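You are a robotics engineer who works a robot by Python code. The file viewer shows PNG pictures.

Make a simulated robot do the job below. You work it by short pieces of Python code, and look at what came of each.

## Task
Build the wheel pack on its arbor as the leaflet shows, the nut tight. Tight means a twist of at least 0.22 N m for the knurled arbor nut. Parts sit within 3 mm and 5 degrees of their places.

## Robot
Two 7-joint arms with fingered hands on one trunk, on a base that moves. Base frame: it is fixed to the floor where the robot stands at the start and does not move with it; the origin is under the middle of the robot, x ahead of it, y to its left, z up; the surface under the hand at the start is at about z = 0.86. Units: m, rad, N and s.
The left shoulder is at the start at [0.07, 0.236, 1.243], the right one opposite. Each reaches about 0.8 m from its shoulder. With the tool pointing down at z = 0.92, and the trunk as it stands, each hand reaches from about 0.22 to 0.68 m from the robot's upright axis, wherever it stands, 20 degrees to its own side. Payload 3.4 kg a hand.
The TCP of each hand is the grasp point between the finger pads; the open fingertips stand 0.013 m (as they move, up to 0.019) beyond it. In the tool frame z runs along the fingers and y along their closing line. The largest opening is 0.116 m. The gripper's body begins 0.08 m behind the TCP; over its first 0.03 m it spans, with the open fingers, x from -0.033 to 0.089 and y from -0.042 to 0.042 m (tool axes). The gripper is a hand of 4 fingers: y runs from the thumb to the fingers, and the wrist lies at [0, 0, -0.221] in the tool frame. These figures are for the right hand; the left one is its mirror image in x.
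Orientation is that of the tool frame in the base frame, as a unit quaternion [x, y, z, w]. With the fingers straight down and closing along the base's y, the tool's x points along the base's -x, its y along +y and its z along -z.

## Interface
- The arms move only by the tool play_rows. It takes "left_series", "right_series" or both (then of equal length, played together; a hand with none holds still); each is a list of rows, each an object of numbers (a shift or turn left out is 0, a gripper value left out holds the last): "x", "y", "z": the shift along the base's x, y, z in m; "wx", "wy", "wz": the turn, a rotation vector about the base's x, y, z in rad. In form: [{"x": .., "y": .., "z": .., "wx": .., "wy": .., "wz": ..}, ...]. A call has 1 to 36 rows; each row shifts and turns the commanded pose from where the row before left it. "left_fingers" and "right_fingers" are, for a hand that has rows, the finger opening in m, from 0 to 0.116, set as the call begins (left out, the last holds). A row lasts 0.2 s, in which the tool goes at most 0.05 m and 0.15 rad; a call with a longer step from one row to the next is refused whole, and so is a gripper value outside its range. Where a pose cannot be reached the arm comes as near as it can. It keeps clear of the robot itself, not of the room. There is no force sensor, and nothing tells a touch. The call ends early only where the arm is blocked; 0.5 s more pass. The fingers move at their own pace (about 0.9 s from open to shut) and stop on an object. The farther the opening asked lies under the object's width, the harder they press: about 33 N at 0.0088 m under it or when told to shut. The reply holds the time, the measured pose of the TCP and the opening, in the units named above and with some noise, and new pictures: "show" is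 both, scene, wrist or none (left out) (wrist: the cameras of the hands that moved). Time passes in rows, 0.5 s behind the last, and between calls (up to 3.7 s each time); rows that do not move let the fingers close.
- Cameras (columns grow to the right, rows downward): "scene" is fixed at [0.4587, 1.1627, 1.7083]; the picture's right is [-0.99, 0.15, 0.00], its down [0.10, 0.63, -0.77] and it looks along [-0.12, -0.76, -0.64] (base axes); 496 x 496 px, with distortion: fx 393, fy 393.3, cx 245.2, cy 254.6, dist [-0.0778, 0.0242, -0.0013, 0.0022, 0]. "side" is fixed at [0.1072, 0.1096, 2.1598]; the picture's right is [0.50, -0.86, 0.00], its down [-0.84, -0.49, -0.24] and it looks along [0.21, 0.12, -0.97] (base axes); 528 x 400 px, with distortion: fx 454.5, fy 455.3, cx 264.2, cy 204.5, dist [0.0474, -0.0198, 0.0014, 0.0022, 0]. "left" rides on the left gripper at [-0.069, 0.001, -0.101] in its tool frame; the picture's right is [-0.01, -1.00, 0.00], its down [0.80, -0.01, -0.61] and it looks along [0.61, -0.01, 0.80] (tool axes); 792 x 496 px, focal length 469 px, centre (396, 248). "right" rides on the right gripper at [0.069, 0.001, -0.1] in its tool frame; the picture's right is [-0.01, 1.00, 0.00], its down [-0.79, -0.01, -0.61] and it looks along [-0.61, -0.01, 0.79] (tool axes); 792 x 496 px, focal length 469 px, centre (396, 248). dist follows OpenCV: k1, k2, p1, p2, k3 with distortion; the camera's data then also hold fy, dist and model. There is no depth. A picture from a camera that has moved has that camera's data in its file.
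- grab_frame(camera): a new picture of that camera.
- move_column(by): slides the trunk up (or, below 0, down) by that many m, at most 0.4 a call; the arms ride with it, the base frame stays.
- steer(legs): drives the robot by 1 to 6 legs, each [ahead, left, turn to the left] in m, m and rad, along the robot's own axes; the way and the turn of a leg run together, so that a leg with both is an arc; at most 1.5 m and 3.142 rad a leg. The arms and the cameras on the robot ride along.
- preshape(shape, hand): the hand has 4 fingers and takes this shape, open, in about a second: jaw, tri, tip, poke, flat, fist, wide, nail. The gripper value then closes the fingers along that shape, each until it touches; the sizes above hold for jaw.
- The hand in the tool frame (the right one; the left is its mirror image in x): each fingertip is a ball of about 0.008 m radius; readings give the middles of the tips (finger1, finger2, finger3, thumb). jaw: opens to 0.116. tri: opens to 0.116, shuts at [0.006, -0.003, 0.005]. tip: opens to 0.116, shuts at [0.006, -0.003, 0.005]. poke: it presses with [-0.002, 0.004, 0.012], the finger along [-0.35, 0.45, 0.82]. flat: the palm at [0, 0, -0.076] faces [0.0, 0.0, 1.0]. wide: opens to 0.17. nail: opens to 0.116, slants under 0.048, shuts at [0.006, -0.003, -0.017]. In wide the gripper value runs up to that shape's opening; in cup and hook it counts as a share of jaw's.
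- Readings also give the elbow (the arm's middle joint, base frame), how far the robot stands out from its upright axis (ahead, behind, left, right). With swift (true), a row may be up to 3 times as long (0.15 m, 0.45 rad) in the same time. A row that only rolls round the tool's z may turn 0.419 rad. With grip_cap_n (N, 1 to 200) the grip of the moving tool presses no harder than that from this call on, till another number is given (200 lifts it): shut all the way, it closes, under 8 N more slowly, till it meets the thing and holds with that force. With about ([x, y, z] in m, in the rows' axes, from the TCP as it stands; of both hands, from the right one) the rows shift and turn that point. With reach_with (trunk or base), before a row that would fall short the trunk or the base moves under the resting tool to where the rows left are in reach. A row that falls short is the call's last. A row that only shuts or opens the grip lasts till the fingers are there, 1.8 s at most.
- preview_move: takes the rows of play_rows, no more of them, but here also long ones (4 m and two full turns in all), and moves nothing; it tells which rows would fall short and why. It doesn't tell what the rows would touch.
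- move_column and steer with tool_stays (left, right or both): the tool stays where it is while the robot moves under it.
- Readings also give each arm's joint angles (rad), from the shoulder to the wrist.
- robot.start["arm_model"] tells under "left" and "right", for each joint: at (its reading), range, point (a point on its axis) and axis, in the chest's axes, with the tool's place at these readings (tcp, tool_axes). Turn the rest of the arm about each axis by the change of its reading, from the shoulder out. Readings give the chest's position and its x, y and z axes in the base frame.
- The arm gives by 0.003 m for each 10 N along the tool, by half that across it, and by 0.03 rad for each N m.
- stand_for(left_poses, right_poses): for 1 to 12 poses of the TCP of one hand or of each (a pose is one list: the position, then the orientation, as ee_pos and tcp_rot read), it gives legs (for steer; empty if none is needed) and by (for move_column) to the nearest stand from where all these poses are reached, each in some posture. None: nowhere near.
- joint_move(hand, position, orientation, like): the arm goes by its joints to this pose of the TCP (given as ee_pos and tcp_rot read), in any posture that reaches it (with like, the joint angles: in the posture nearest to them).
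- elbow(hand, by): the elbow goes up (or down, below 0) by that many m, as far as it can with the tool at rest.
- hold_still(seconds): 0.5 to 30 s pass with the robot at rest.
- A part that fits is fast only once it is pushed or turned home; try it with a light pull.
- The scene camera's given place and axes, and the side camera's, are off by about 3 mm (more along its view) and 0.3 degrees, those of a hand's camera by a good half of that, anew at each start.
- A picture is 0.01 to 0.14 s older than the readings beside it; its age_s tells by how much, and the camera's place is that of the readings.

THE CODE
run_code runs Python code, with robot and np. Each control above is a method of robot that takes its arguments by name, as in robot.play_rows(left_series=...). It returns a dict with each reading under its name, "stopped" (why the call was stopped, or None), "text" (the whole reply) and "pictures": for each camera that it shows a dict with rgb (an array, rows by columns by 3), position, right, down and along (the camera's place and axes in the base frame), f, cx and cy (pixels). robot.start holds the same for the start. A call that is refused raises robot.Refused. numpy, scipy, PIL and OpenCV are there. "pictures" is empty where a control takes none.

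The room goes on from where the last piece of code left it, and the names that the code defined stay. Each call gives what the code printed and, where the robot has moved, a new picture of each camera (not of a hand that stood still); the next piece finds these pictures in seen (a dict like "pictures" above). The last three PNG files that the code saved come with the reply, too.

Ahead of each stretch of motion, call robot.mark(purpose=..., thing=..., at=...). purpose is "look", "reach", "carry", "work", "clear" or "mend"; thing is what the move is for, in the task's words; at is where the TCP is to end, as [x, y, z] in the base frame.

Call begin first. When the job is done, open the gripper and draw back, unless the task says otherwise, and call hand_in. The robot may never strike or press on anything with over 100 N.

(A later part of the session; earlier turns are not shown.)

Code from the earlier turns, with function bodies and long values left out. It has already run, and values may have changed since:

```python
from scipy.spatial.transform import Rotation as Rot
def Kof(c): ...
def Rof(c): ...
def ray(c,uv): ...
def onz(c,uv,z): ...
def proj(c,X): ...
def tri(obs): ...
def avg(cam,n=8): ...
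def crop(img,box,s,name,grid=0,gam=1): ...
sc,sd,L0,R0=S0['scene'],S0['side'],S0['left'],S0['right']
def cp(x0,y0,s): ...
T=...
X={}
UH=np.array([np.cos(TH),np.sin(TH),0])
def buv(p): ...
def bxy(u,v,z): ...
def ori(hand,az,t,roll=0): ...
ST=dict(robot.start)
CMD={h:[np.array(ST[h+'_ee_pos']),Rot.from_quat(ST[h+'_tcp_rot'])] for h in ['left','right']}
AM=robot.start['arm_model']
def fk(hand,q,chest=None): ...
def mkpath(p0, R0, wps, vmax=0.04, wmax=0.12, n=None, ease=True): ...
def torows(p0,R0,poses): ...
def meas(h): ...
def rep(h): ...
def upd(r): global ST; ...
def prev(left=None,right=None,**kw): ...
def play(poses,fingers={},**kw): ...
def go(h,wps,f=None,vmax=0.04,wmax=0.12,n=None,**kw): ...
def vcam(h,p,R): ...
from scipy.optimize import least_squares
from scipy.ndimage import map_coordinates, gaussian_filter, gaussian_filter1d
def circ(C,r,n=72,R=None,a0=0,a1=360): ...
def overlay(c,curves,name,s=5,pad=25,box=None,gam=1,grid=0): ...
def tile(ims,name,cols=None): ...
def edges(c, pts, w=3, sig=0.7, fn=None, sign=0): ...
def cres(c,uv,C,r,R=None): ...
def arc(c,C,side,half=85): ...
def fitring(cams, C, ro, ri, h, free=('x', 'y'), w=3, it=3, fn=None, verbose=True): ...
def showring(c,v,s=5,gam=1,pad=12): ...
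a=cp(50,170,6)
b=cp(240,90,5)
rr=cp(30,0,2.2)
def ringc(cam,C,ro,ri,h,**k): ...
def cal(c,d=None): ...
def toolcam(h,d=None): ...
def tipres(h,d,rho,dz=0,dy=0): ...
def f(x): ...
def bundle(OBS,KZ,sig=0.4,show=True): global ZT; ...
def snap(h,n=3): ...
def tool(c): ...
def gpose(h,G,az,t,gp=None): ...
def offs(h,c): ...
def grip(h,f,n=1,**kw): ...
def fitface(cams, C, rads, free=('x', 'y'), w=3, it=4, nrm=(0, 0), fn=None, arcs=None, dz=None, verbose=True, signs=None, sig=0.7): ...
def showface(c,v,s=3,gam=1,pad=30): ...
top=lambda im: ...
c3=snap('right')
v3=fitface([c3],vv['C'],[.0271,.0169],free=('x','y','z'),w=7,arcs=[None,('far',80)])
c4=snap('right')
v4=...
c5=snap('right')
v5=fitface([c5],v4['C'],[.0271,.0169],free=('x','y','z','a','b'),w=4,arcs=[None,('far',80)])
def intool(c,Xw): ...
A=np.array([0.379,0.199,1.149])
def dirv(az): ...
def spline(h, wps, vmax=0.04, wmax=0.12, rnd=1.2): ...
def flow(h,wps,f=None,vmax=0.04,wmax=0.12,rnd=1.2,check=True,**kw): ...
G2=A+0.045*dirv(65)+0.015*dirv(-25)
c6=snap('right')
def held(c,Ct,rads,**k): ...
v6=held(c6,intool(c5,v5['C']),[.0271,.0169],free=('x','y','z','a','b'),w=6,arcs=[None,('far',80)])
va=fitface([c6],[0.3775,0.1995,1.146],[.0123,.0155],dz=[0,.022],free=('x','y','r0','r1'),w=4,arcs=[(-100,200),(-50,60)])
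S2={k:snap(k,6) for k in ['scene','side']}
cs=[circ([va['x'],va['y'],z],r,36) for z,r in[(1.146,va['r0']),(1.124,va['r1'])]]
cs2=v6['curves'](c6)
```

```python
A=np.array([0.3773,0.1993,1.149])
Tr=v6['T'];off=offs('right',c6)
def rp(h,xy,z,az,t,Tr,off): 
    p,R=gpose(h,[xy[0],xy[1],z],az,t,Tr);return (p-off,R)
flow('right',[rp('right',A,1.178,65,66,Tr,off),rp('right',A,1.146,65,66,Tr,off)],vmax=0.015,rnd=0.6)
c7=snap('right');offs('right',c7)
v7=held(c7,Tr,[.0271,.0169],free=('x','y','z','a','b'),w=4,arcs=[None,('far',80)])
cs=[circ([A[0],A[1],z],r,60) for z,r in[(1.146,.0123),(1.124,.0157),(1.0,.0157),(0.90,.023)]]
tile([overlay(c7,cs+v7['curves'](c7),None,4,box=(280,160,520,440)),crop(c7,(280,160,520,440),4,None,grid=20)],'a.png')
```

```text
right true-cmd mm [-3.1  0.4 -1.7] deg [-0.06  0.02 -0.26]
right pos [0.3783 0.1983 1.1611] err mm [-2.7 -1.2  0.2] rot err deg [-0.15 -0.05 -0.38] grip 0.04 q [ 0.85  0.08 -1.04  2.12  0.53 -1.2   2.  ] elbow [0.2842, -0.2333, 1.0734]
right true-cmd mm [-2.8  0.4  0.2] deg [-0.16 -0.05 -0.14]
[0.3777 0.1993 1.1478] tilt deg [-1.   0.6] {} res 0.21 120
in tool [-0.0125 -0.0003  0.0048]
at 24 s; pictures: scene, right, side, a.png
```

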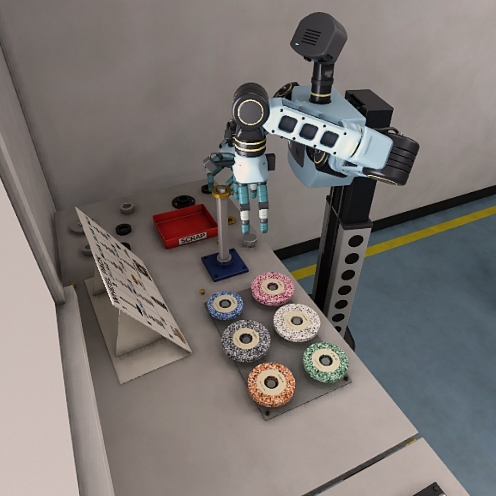

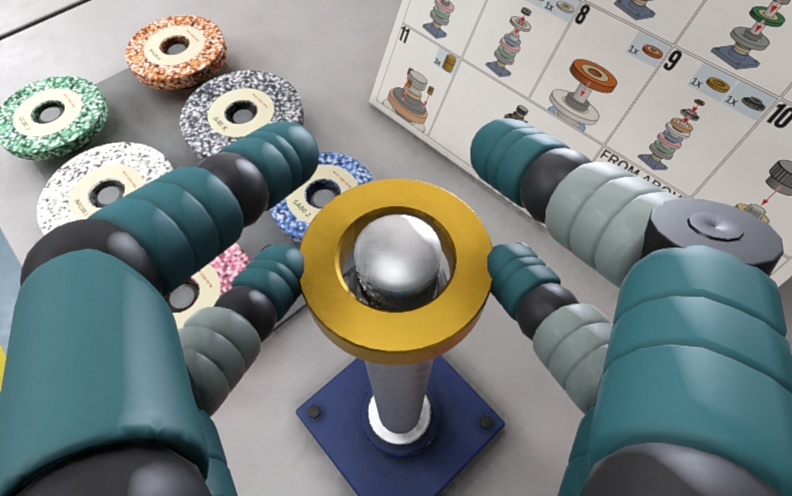

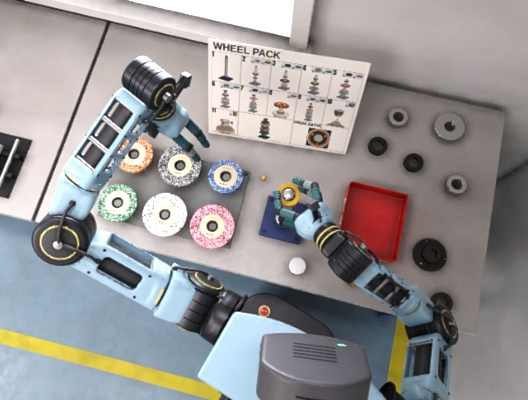

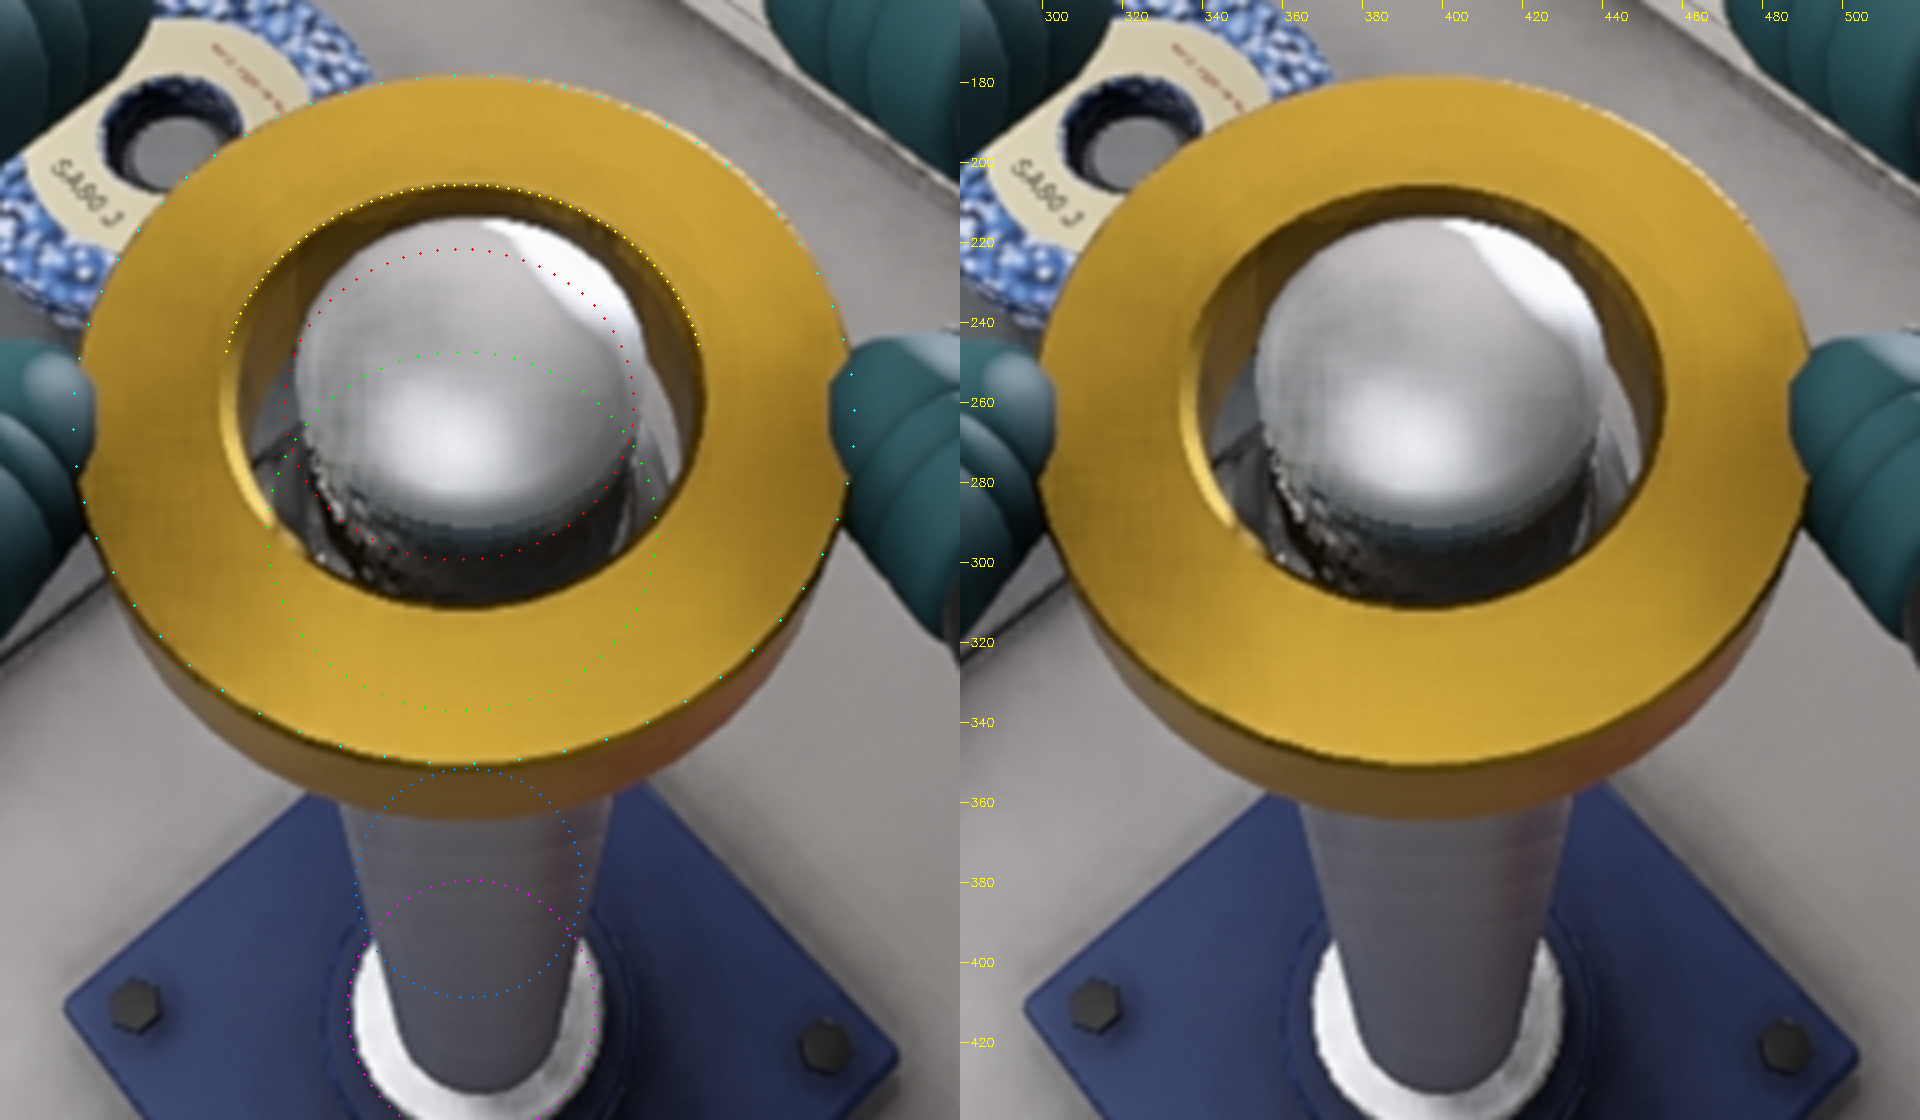

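```python
Tr=v7['T'];off=offs('right',c7)
go('right',[rp('right',A,1.10,65,66,Tr,off)],vmax=0.008)
c8=snap('right');offs('right',c8);print(np.array(ST['right_fingertips']))
v8=held(c8,Tr,[.0271,.028],dz=[0,0.011],free=('x','y','z','a','b'),w=4,arcs=[('near',140),('near',50)])
cs=[circ([A[0],A[1],z],r,60) for z,r in[(1.146,.0123),(1.124,.0157),(1.0,.0157),(0.90,.023)]]
tile([overlay(c8,cs+v8['curves'](c8),None,3,box=(260,60,540,440)),crop(c8,(260,60,540,440),3,None,grid=20)],'a.png')
```

```text
right true-cmd mm [-2.8  0.4  0.2] deg [-0.16 -0.05 -0.14]
right pos [0.3787 0.1983 1.1133] err mm [-1.9 -1.2  0.1] rot err deg [-0.15 -0.05 -0.38] grip 0.0401 q [ 0.74  0.13 -1.11  2.11  0.45 -1.09  1.98] elbow [0.2677, -0.2483, 1.0497]
right true-cmd mm [-3.1 -1.4  0.7] deg [-0.19 -0.15 -0.26]
[[ 0.0193  0.0263  0.0052]
 [-0.0185  0.0318  0.0051]
 [-0.0195 -0.0319  0.0065]
 [ 0.0189 -0.0262  0.0048]]
[0.3774 0.1977 1.1001] tilt deg [ 0.5 -0.6] {} res 0.25 120
in tool [-0.0127  0.0001  0.0053]
at 26 s; pictures: scene, right, side, a.png
```

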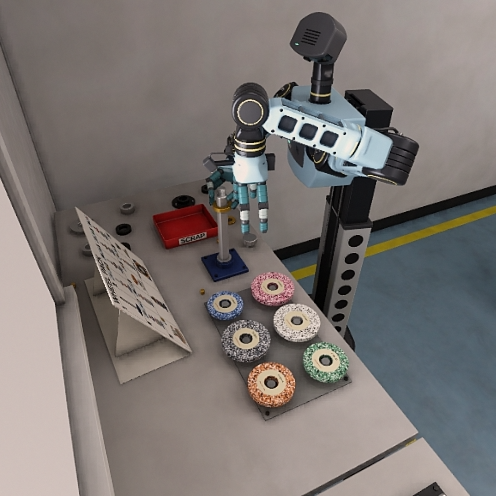

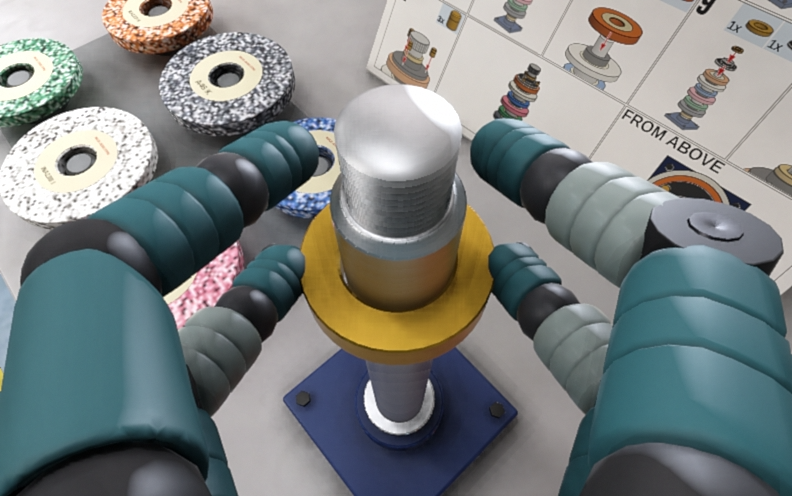

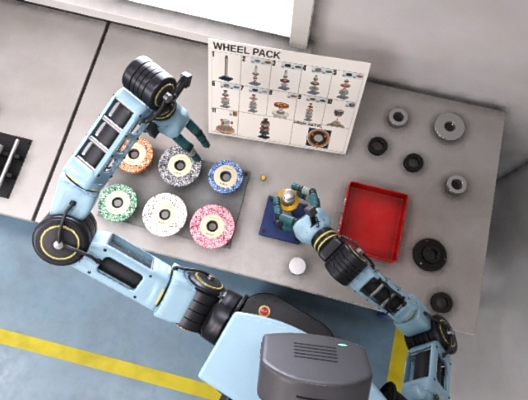

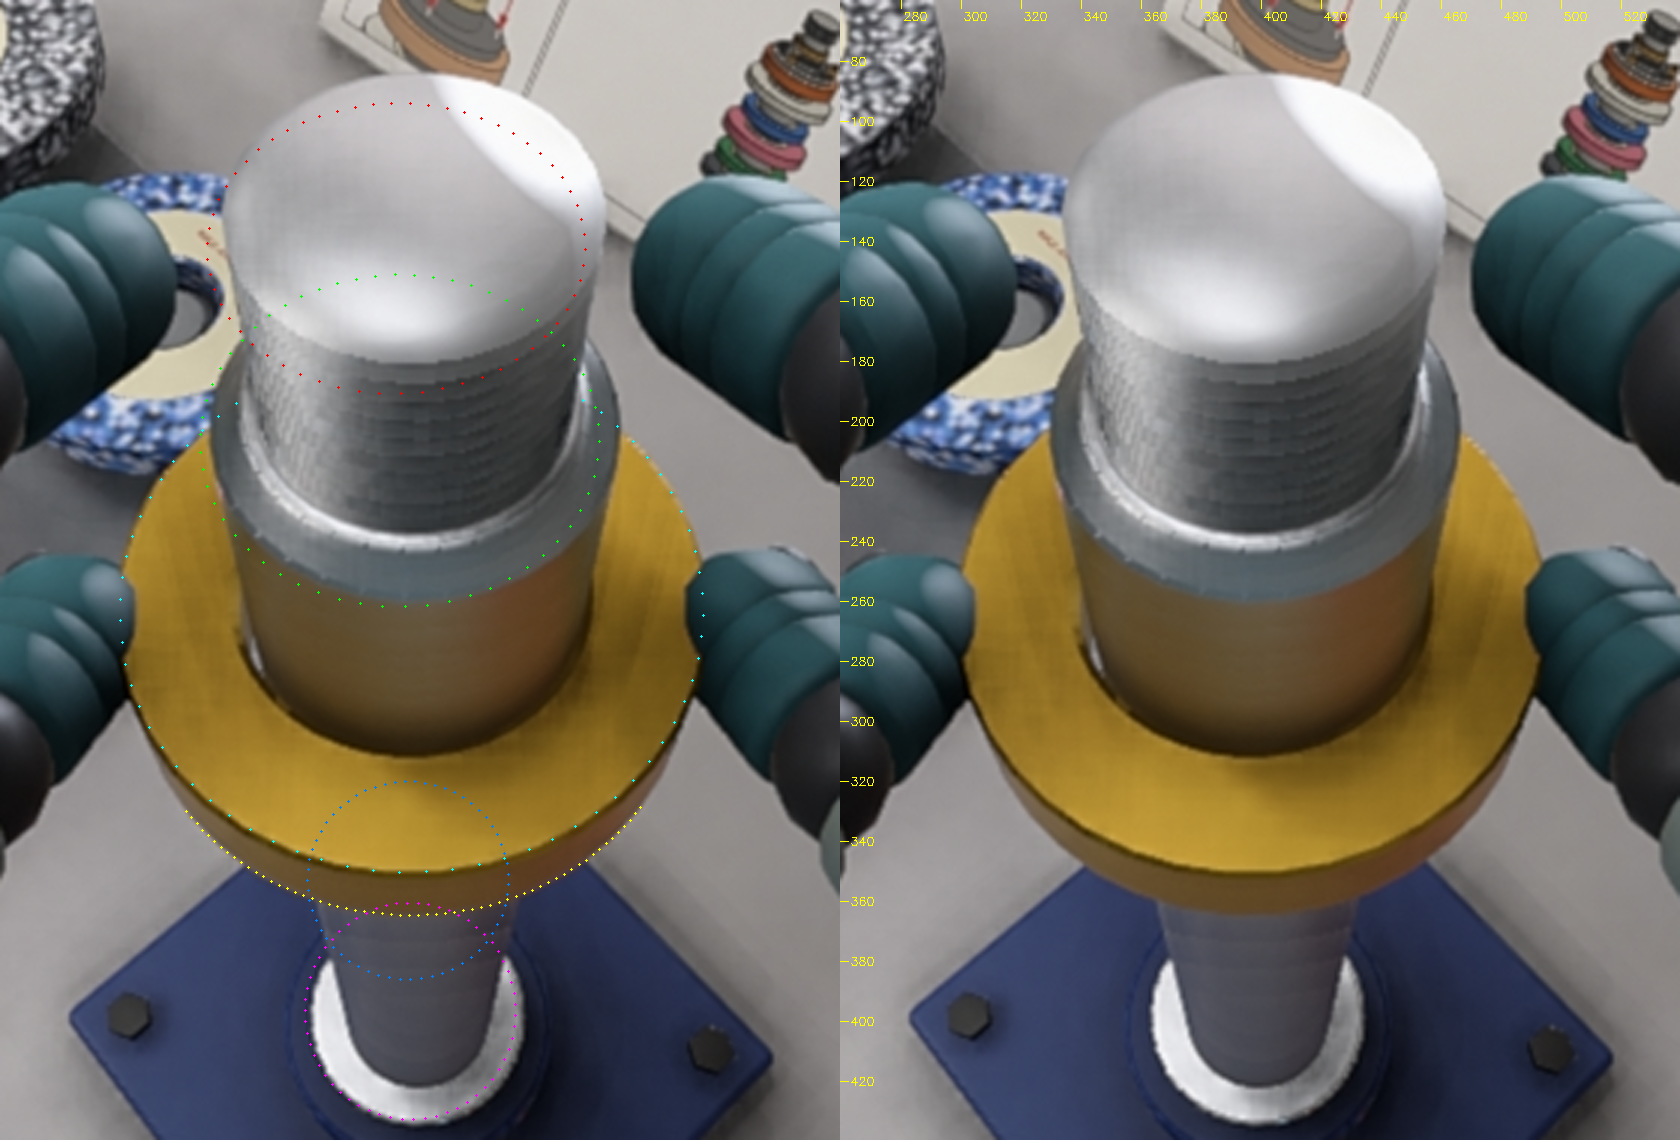

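```python
vc=fitface([c7],[A[0],A[1],0.90],[.023],free=('x','y','r0'),w=4,arcs=[('near',110)])
vc=fitface([c8],[A[0],A[1],0.90],[.023],free=('x','y','r0'),w=4,arcs=[('near',110)])
p=CMD['right'][0].copy();p[2]+=0.9125-1.1001
go('right',[(p,None)],vmax=0.022)
c9=snap('right');offs('right',c9);print(np.array(ST['right_fingertips']))
v9=held(c9,v8['T'],[.0271,.028],dz=[0,0.011],free=('x','y','z'),w=4,arcs=[('near',120),('near',50)])
S2={k:snap(k,6) for k in ['scene','side']}
tile([crop(S2['scene'],(195,215,260,285),12,None,gam=0.7),crop(c9,(260,160,540,440),3,None,grid=20)],'a.png')
```

```text
[0.3786 0.1991 0.9   ] tilt deg [0. 0.] {'r0': 0.0231} res 0.23 60
[0.3785 0.1979 0.9   ] tilt deg [0. 0.] {'r0': 0.0231} res 0.25 60
right pos [0.3781 0.1998 0.9261] err mm [-2.5  0.3  0.5] rot err deg [-0.17 -0.13 -0.25] grip 0.0401 q [ 0.46  0.24 -1.27  1.8   0.2  -0.58  1.9 ] elbow [0.197, -0.2727, 1.0026]
right true-cmd mm [-1.7 -0.5  1.5] deg [-0.15 -0.1  -0.31]
[[ 0.0193  0.0263  0.0052]
 [-0.0185  0.0318  0.0051]
 [-0.0195 -0.0319  0.0065]
 [ 0.0189 -0.0262  0.0048]]
[0.379  0.1984 0.9141] tilt deg [0. 0.] {} res 0.29 120
in tool [-0.0121  0.0003  0.0048]
at 28 s; pictures: scene, right, side, a.png
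```

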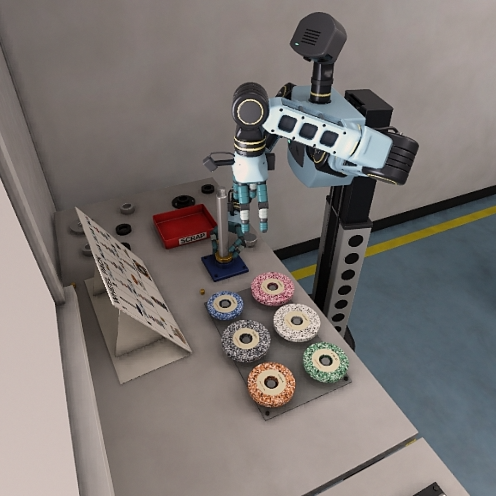

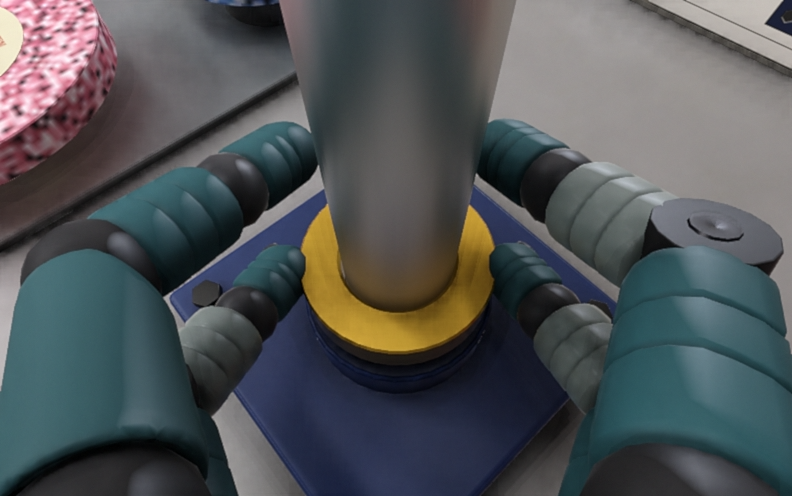

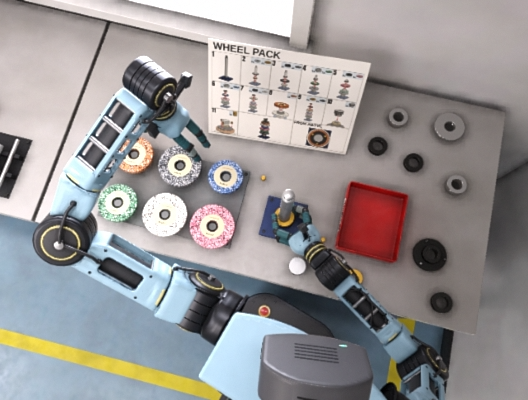

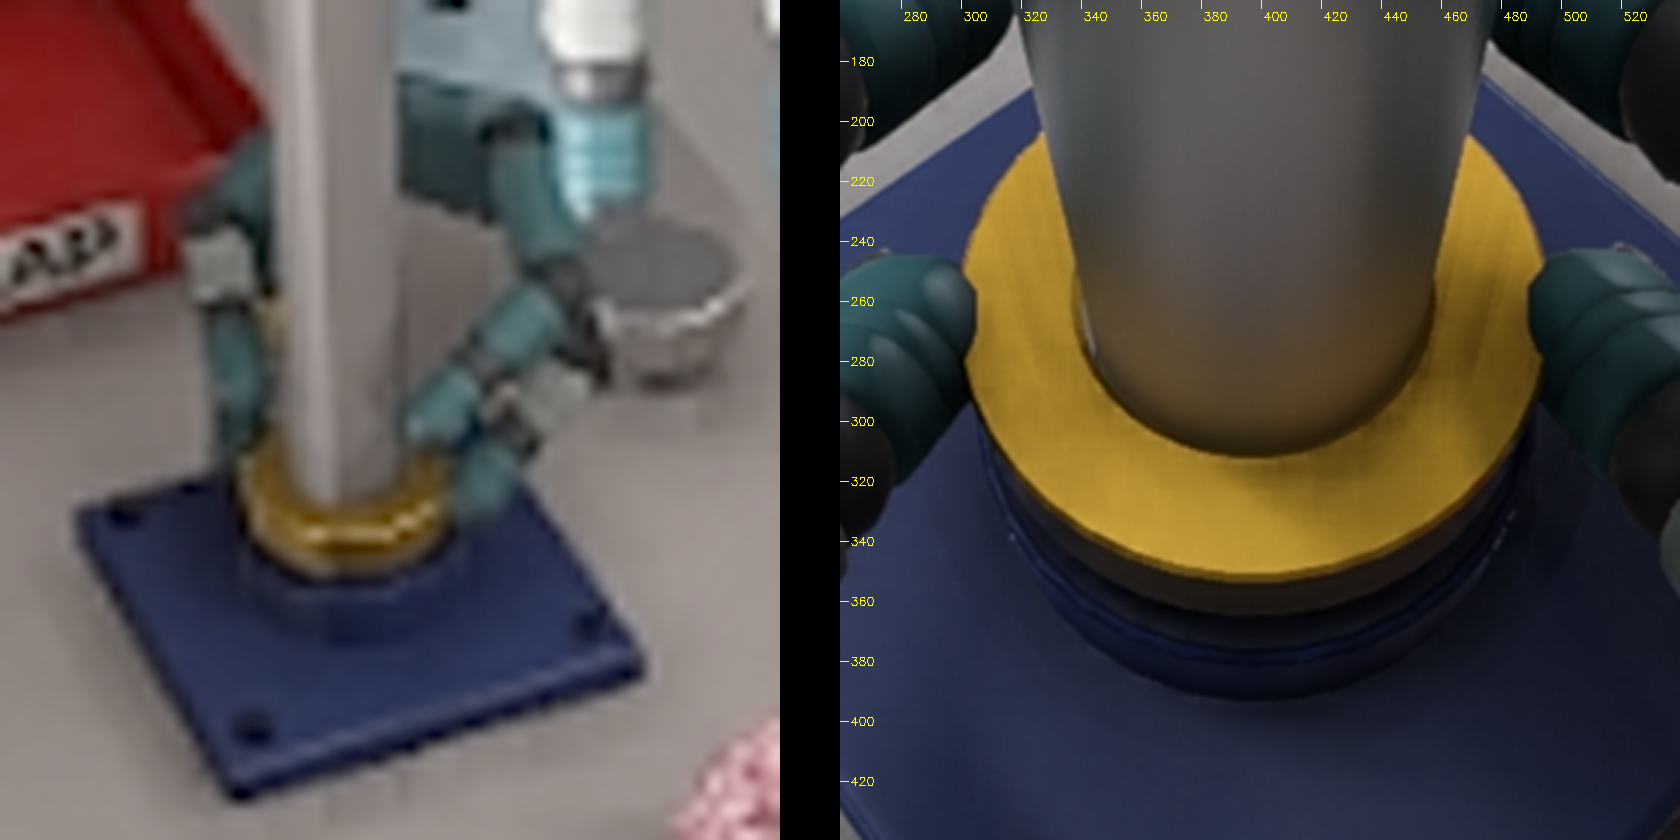

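```python
def ik(h,p,R,q0,chest,wq=0.002):
    lo,hi=np.array(AM[h]['range']).T
    def f(q):
        t,M,_=fk(h,q,chest);return np.r_[(t-p),0.2*(Rot.from_matrix(M)*R.inv()).as_rotvec(),wq*(q-q0)]
    s=least_squares(f,np.clip(q0,lo+.051,hi-.051),bounds=(lo+.05,hi-.05),max_nfev=60);return s.x,np.linalg.norm(s.fun[:6])
for q4 in [0.035,0.3,0.5,0.7,2.3,2.4,2.51]:
    q=np.array(AM['right']['at']);q[3]=q4;pts=fk('right',q)[2];print(q4,round(np.linalg.norm(pts[5]-pts[1]),3),end='; ')
X['brassB']=onz(cal(sd),b(570,939),0.868);X['nut']=tri([(cal(c_),uv) for c_,uv in T['nut'][:2]])[0];X['flangeB']=tri([(cal(c_),uv) for c_,uv in T['flangeB']])[0];X['black3']=onz(cal(sd),b(1002,1062),0.873)
print(X['brassB'],X['nut'],X['flangeB'],X['black3'])
tasks=[('right','flangeS',X['flangeS'],range(-20,41,10)),('right','silver2',X['silver2'],range(5,46,10)),('right','black2',X['black2'],range(20,51,10)),('right','black1',X['black1'],range(45,66,10)),('right','silver1',X['silver1'],range(-10,61,10)),
('left','grey',X['grey'],[-29]),('left','green',X['green'],[-29,15,61]),('left','pink',X['pink'],[-74,-119]),('left','white',X['white'],[-74,-29,-119]),('left','orange',X['orange'],[-29,15,61]),('left','blue',X['blue'],[-29,-50,-74])]
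def stance(x,y,psi,dz=0):
    Rz=Rot.from_rotvec([0,0,np.radians(psi)]).as_matrix();return np.array([x,y,1.2445+dz]),Rz
def wd(h,G,az,t,ch):
    p,R=gpose(h,G,az,t);return np.linalg.norm(p+R.apply([0,0,-.221])-(ch[0]+ch[1]@[0.067,0.236 if h=='left' else -0.236,0]))
for st in [(0.05,0.0,15.6,0),(0.06,-0.03,15.6,0),(0.04,0.0,25,0),(0.05,-0.02,22,-0.03),(0.03,0.0,30,0),(0.05,0.02,20,-0.06)]:
    ch=stance(*st);print('\n',st,'u',round(np.array([st[0],st[1],0])@UH,3))
    print({n:[round(float(f_([wd(h,G,az,64,ch) for az in azs])),2) for f_ in(min,max)] for h,n,G,azs in tasks})
    print(' R arbor',{az:round(min(wd('right',[A[0],A[1],z],az,64,ch) for z in(1.0,1.1,1.14,1.18)),3) for az in(65,80,95,110,125)})
    print(' L arbor',{az:round(min(wd('left',[A[0],A[1],z],az,64,ch) for z in(1.0,1.1,1.14,1.18)),3) for az in(-45,-60,-75,-90)})
```

```text
0.035 0.578; 0.3 0.579; 0.5 0.573; 0.7 0.562; 2.3 0.289; 2.4 0.264; 2.51 0.235; [ 0.3337 -0.0535  0.868 ] [0.2786 0.0999 0.8895] [ 0.4979 -0.2038  0.8865] [ 0.3932 -0.2863  0.873 ]

 (0.05, 0.0, 15.6, 0) u 0.048
{'flangeS': [0.58, 0.61], 'silver2': [0.56, 0.58], 'black2': [0.49, 0.5], 'black1': [0.48, 0.53], 'silver1': [0.42, 0.53], 'grey': [0.47, 0.47], 'green': [0.31, 0.53], 'pink': [0.4, 0.47], 'white': [0.41, 0.54], 'orange': [0.38, 0.57], 'blue': [0.38, 0.51]}
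 R arbor {65: np.float64(0.26), 80: np.float64(0.273), 95: np.float64(0.305), 110: np.float64(0.349), 125: np.float64(0.399)}
 L arbor {-45: np.float64(0.21), -60: np.float64(0.26), -75: np.float64(0.311), -90: np.float64(0.359)}

 (0.06, -0.03, 15.6, 0) u 0.05
{'flangeS': [0.57, 0.61], 'silver2': [0.56, 0.58], 'black2': [0.49, 0.5], 'black1': [0.48, 0.52], 'silver1': [0.42, 0.51], 'grey': [0.49, 0.49], 'green': [0.33, 0.56], 'pink': [0.42, 0.48], 'white': [0.44, 0.56], 'orange': [0.4, 0.6], 'blue': [0.4, 0.52]}
 R arbor {65: np.float64(0.283), 80: np.float64(0.292), 95: np.float64(0.32), 110: np.float64(0.362), 125: np.float64(0.411)}
 L arbor {-45: np.float64(0.216), -60: np.float64(0.267), -75: np.float64(0.317), -90: np.float64(0.363)}

 (0.04, 0.0, 25, 0) u 0.039
{'flangeS': [0.55, 0.59], 'silver2': [0.53, 0.55], 'black2': [0.46, 0.48], 'black1': [0.46, 0.51], 'silver1': [0.41, 0.51], 'grey': [0.49, 0.49], 'green': [0.32, 0.53], 'pink': [0.43, 0.5], 'white': [0.42, 0.57], 'orange': [0.41, 0.59], 'blue': [0.41, 0.54]}
 R arbor {65: np.float64(0.229), 80: np.float64(0.241), 95: np.float64(0.272), 110: np.float64(0.316), 125: np.float64(0.366)}
 L arbor {-45: np.float64(0.257), -60: np.float64(0.306), -75: np.float64(0.357), -90: np.float64(0.406)}

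 (0.05, -0.02, 22, -0.03) u 0.043
{'flangeS': [0.54, 0.58], 'silver2': [0.53, 0.55], 'black2': [0.45, 0.47], 'black1': [0.45, 0.5], 'silver1': [0.39, 0.49], 'grey': [0.48, 0.48], 'green': [0.31, 0.54], 'pink': [0.42, 0.49], 'white': [0.41, 0.56], 'orange': [0.39, 0.59], 'blue': [0.39, 0.53]}
 R arbor {65: np.float64(0.255), 80: np.float64(0.263), 95: np.float64(0.292), 110: np.float64(0.335), 125: np.float64(0.384)}
 L arbor {-45: np.float64(0.244), -60: np.float64(0.294), -75: np.float64(0.344), -90: np.float64(0.392)}

 (0.03, 0.0, 30, 0) u 0.029
{'flangeS': [0.55, 0.58], 'silver2': [0.53, 0.55], 'black2': [0.45, 0.47], 'black1': [0.46, 0.51], 'silver1': [0.4, 0.51], 'grey': [0.5, 0.5], 'green': [0.33, 0.54], 'pink': [0.44, 0.53], 'white': [0.42, 0.59], 'orange': [0.43, 0.6], 'blue': [0.43, 0.56]}
 R arbor {65: np.float64(0.213), 80: np.float64(0.225), 95: np.float64(0.258), 110: np.float64(0.303), 125: np.float64(0.353)}
 L arbor {-45: np.float64(0.287), -60: np.float64(0.336), -75: np.float64(0.387), -90: np.float64(0.436)}

 (0.05, 0.02, 20, -0.06) u 0.054
{'flangeS': [0.53, 0.57], 'silver2': [0.51, 0.54], 'black2': [0.43, 0.46], 'black1': [0.44, 0.49], 'silver1': [0.38, 0.5], 'grey': [0.43, 0.43], 'green': [0.26, 0.49], 'pink': [0.37, 0.44], 'white': [0.36, 0.51], 'orange': [0.35, 0.54], 'blue': [0.35, 0.48]}
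 R arbor {65: np.float64(0.228), 80: np.float64(0.241), 95: np.float64(0.274), 110: np.float64(0.319), 125: np.float64(0.369)}
 L arbor {-45: np.float64(0.222), -60: np.float64(0.27), -75: np.float64(0.321), -90: np.float64(0.37)}
at 28 s; pictures: none, as the robot has not moved
```

```python
robot.mark(purpose='clear',thing='brass ring',at=gpose('right',[0.352,0.145,0.95],65,66)[0].tolist())
grip('right',0.08)
c10=snap('right')
v10=fitface([c10],v9['C'],[.0271,.028],dz=[0,0.011],free=('x','y','z'),w=5,arcs=[('near',120),('near',50)])
robot.mark(purpose='reach',thing='steel flange',at=gpose('right',X['flangeS'],12,64)[0].tolist())
flow('right',[gpose('right',[0.352,0.14,0.95],65,66),gpose('right',[0.43,0.065,1.0],50,64),gpose('right',[0.69,-0.06,0.97],18,64)],f=0.112,vmax=0.042)
c11=snap('right');offs('right',c11)
```

```text
right pos [0.3779 0.2016 0.927 ] err mm [-2.7  2.1  1.4] rot err deg [-0.12  0.09 -0.29] grip 0.0803 q [ 0.46  0.24 -1.27  1.8   0.2  -0.58  1.9 ] elbow [0.196, -0.2717, 1.0]
[[ 0.0195  0.0481  0.0045]
 [-0.0188  0.0461  0.0045]
 [-0.0187 -0.0471  0.0047]
 [ 0.0191 -0.048   0.0057]]
[0.3798 0.1999 0.9127] tilt deg [0. 0.] {} res 0.56 120
right pos [ 0.6902 -0.0614  0.9898] err mm [-3.4 -2.6  0.5] rot err deg [0.22 0.2  0.07] grip 0.1128 q [ 0.71  0.34 -0.82  1.45  0.18 -0.74  2.17] elbow [0.2583, -0.3087, 1.0582]
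right true-cmd mm [-3.1 -0.8  1.3] deg [0.12 0.19 0.11]
at 34 s; pictures: scene, right, side
```

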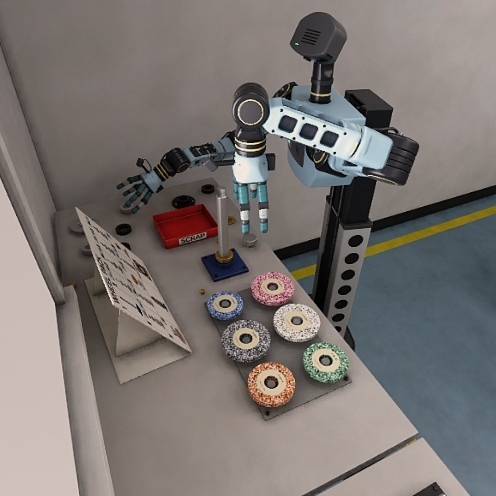

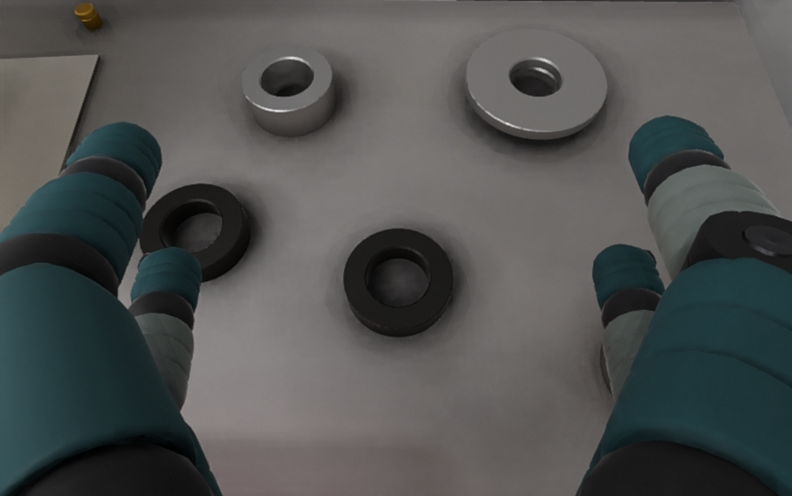

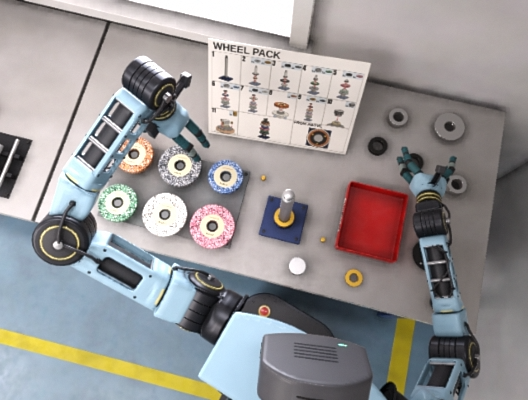

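```python
X['w3'],e=tri([(c11,(86,9.5)),(cal(sc),a(137,683))]);print('w3',X['w3'],e,buv(X['w3']),onz(c11,(86,9.5),0.8765))
print('stand corner',onz(c11,(99,55.5),0.863),buv(onz(c11,(99,55.5),0.863)),'wall',buv(onz(c11,[(500,1),(738,3)],0.861)))
C=tri([(c11,(535,77)),(cal(R0),rr(609,738))]);print(C)
vf=fitface([c11,cal(R0)],C[0],[.043,.0169],free=('x','y','z','r0','r1'),w=3)
vf2=fitface([c11],vf['C'],[vf['r0'],vf['r0']+.001],dz=[0,.007],free=('x','y','d1'),w=3,arcs=[None,('near',60)])
tile([showface(c11,vf2,5,pad=20,gam=0.7),crop(c11,(60,0,130,70),10,None,grid=10,gam=0.7)],'a.png')
r=upd(robot.steer(legs=[[0.047,-0.035,0.40]],tool_stays='right'));print(r['text'])
```

```text
w3 [0.8556 0.2276 0.8738] [array([-0.2,  0.8]), array([-0.2, -0.1])] [ 0.8853 -0.0109  0.8738] [0.8536 0.2242 0.8765]
stand corner [0.8277 0.2052 0.863 ] [ 0.8524 -0.0249  0.863 ] wall [[ 0.9197 -0.3104  0.861 ]
 [ 0.9212 -0.4876  0.861 ]]
(array([ 0.8747, -0.0897,  0.8814]), [array([-0.5,  1.5]), array([-0.1,  0.7])])
[ 0.8782 -0.09    0.8793] tilt deg [0. 0.] {'r0': 0.0438, 'r1': 0.016} res 0.45 240
[ 0.8786 -0.09    0.8793] tilt deg [0. 0.] {'d1': 0.0055} res 0.25 120
t: 37.6
left_ee_pos: [0.1901, 0.5357, 1.2476]
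left_tcp_rot: [-0.193, 0.981, -0.001, -0.001]
left_grip_width: 0.1159
left_shape: jaw
left_fingertips: [[-0.0194, 0.0666, 0.005], [0.0189, 0.0662, 0.005], [0.0188, -0.0665, 0.0047], [-0.0187, -0.066, 0.0045]]
left_joint angles: [0.363, 1.984, 0.042, 1.721, -1.096, 1.906, -1.407]
left_elbow: [-0.0814, 0.4451, 1.3555]
right_ee_pos: [0.6913, -0.0671, 0.9898]
right_tcp_rot: [0.839, 0.13, 0.522, -0.082]
right_grip_width: 0.1128
right_shape: jaw
right_fingertips: [[0.0187, 0.0647, 0.0047], [-0.0192, 0.0636, 0.0047], [-0.0186, -0.0642, 0.0059], [0.0193, -0.0645, 0.0049]]
right_joint angles: [0.15, 0.867, -0.445, 2.079, -0.009, -0.946, 2.56]
right_elbow: [0.3316, -0.3841, 1.0622]
trunk travel left (down, up): [-0.75, 0.19]
robot x, y, heading: [0.0492, -0.031, 0.389]
stands out: [0.604, 0.263, 0.552, 0.514]
chest position: [0.0544, -0.0239, 1.243]
chest axes: [[0.9243, 0.3815, -0.0017], [-0.3815, 0.9243, -0.0004], [0.0015, 0.0011, 1.0]]
at 38 s; pictures: scene, right, left, side, a.png
```

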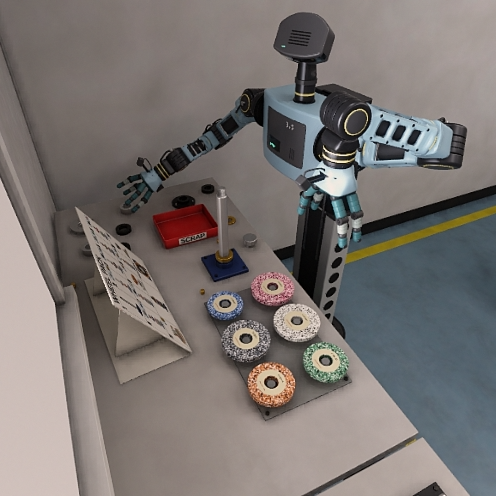

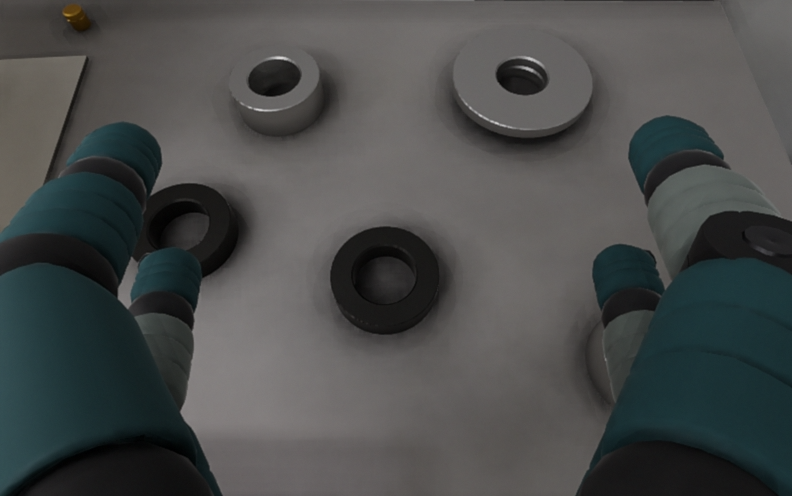

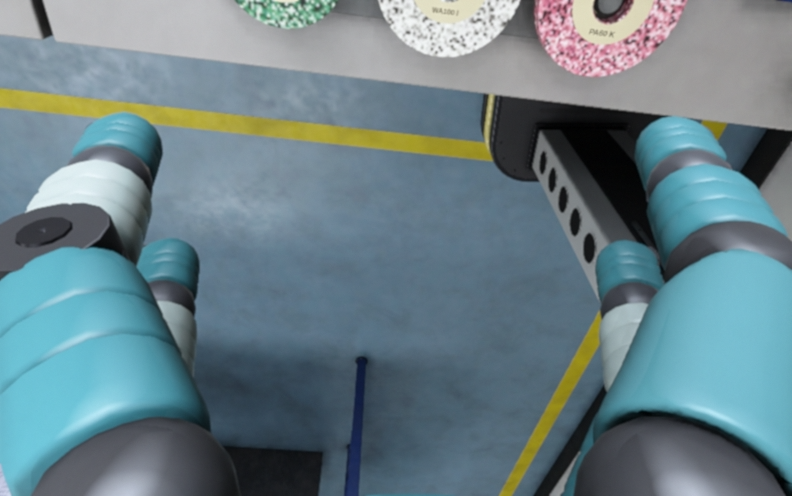

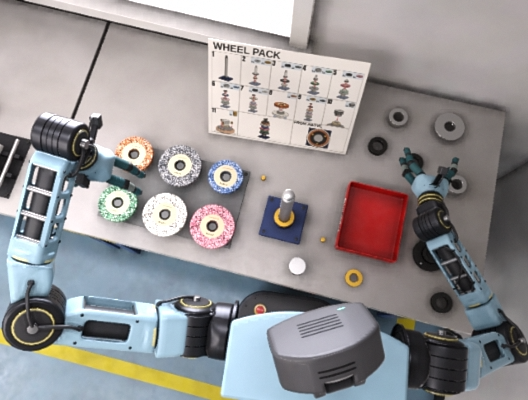

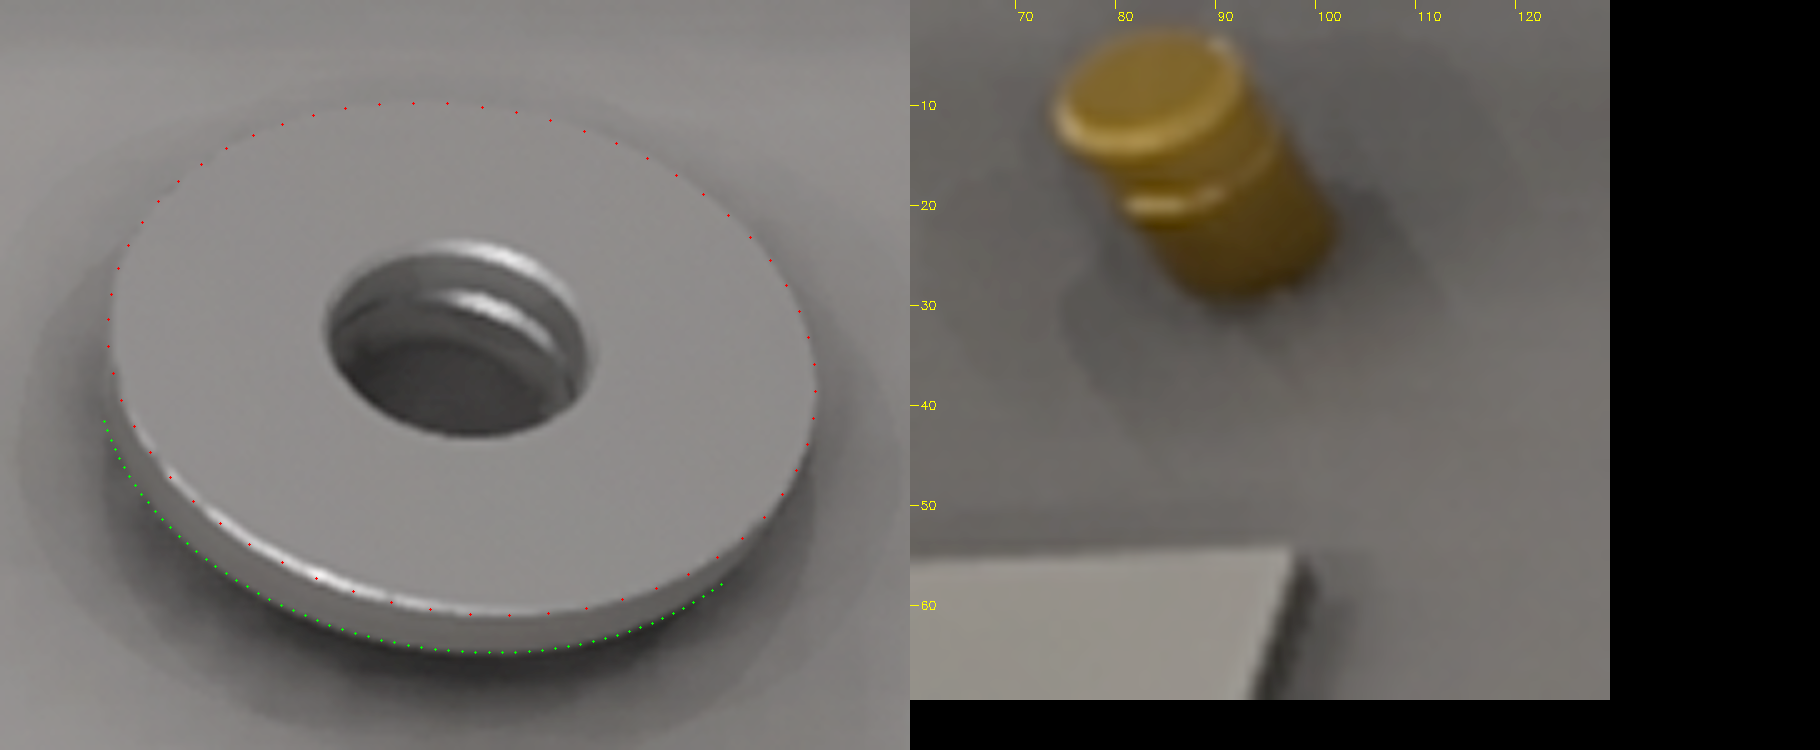

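```python
c12=snap('right');cl=snap('left')
for h,cc in(('right',c12),('left',cl)):
    CMD[h]=list(tool(cc));print(CMD[h][0],meas(h)[0])
vf=fitface([c12],[0.8786,-0.09,0.8793],[.0438,.0165],free=('x','y'),w=5)
vf['C']
G=vf['C']+[0,0,0.028]
flow('right',[gpose('right',G+[-0.03,0.006,0.012],13,64),gpose('right',G,12,64)],f=0.112,vmax=0.035)
c13=snap('right');offs('right',c13)
vf=fitface([c13],vf['C'],[.0438,.0165],free=('x','y'),w=5)
vf=fitface([c13,c12,c11,cal(R0)],vf['C'],[.0438,.0165],free=('x','y','z','r0','r1'),w=3)
vg=fitface([c13],vf['C'],[vf['r0'],vf['r1']],free=('x','y','z'),w=3)
tile([showface(c13,vg,4,pad=20,gam=0.7)],'a.png')
```

```text
[ 0.6892 -0.0658  0.9907] [ 0.6913 -0.0671  0.9898]
[0.1919 0.5345 1.2471] [0.1901 0.5357 1.2476]
[ 0.8763 -0.0897  0.8793] tilt deg [0. 0.] {} res 0.49 120
right pos [ 0.8828 -0.0882  0.9291] err mm [2.7 0.7 2.5] rot err deg [-0.29  0.11  0.14] grip 0.1128 q [ 0.7   0.53 -0.59  1.02  0.1  -0.48  2.31] elbow [0.4183, -0.2681, 1.074]
right true-cmd mm [1.5 1.1 1.6] deg [-0.23  0.14  0.24]
[ 0.8779 -0.0897  0.8793] tilt deg [0. 0.] {} res 0.77 120
[ 0.8788 -0.0897  0.8772] tilt deg [0. 0.] {'r0': 0.0441, 'r1': 0.0162} res 0.49 478
[ 0.8788 -0.0896  0.8773] tilt deg [0. 0.] {} res 0.24 120
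at 40 s; pictures: scene, right, side, a.png
```

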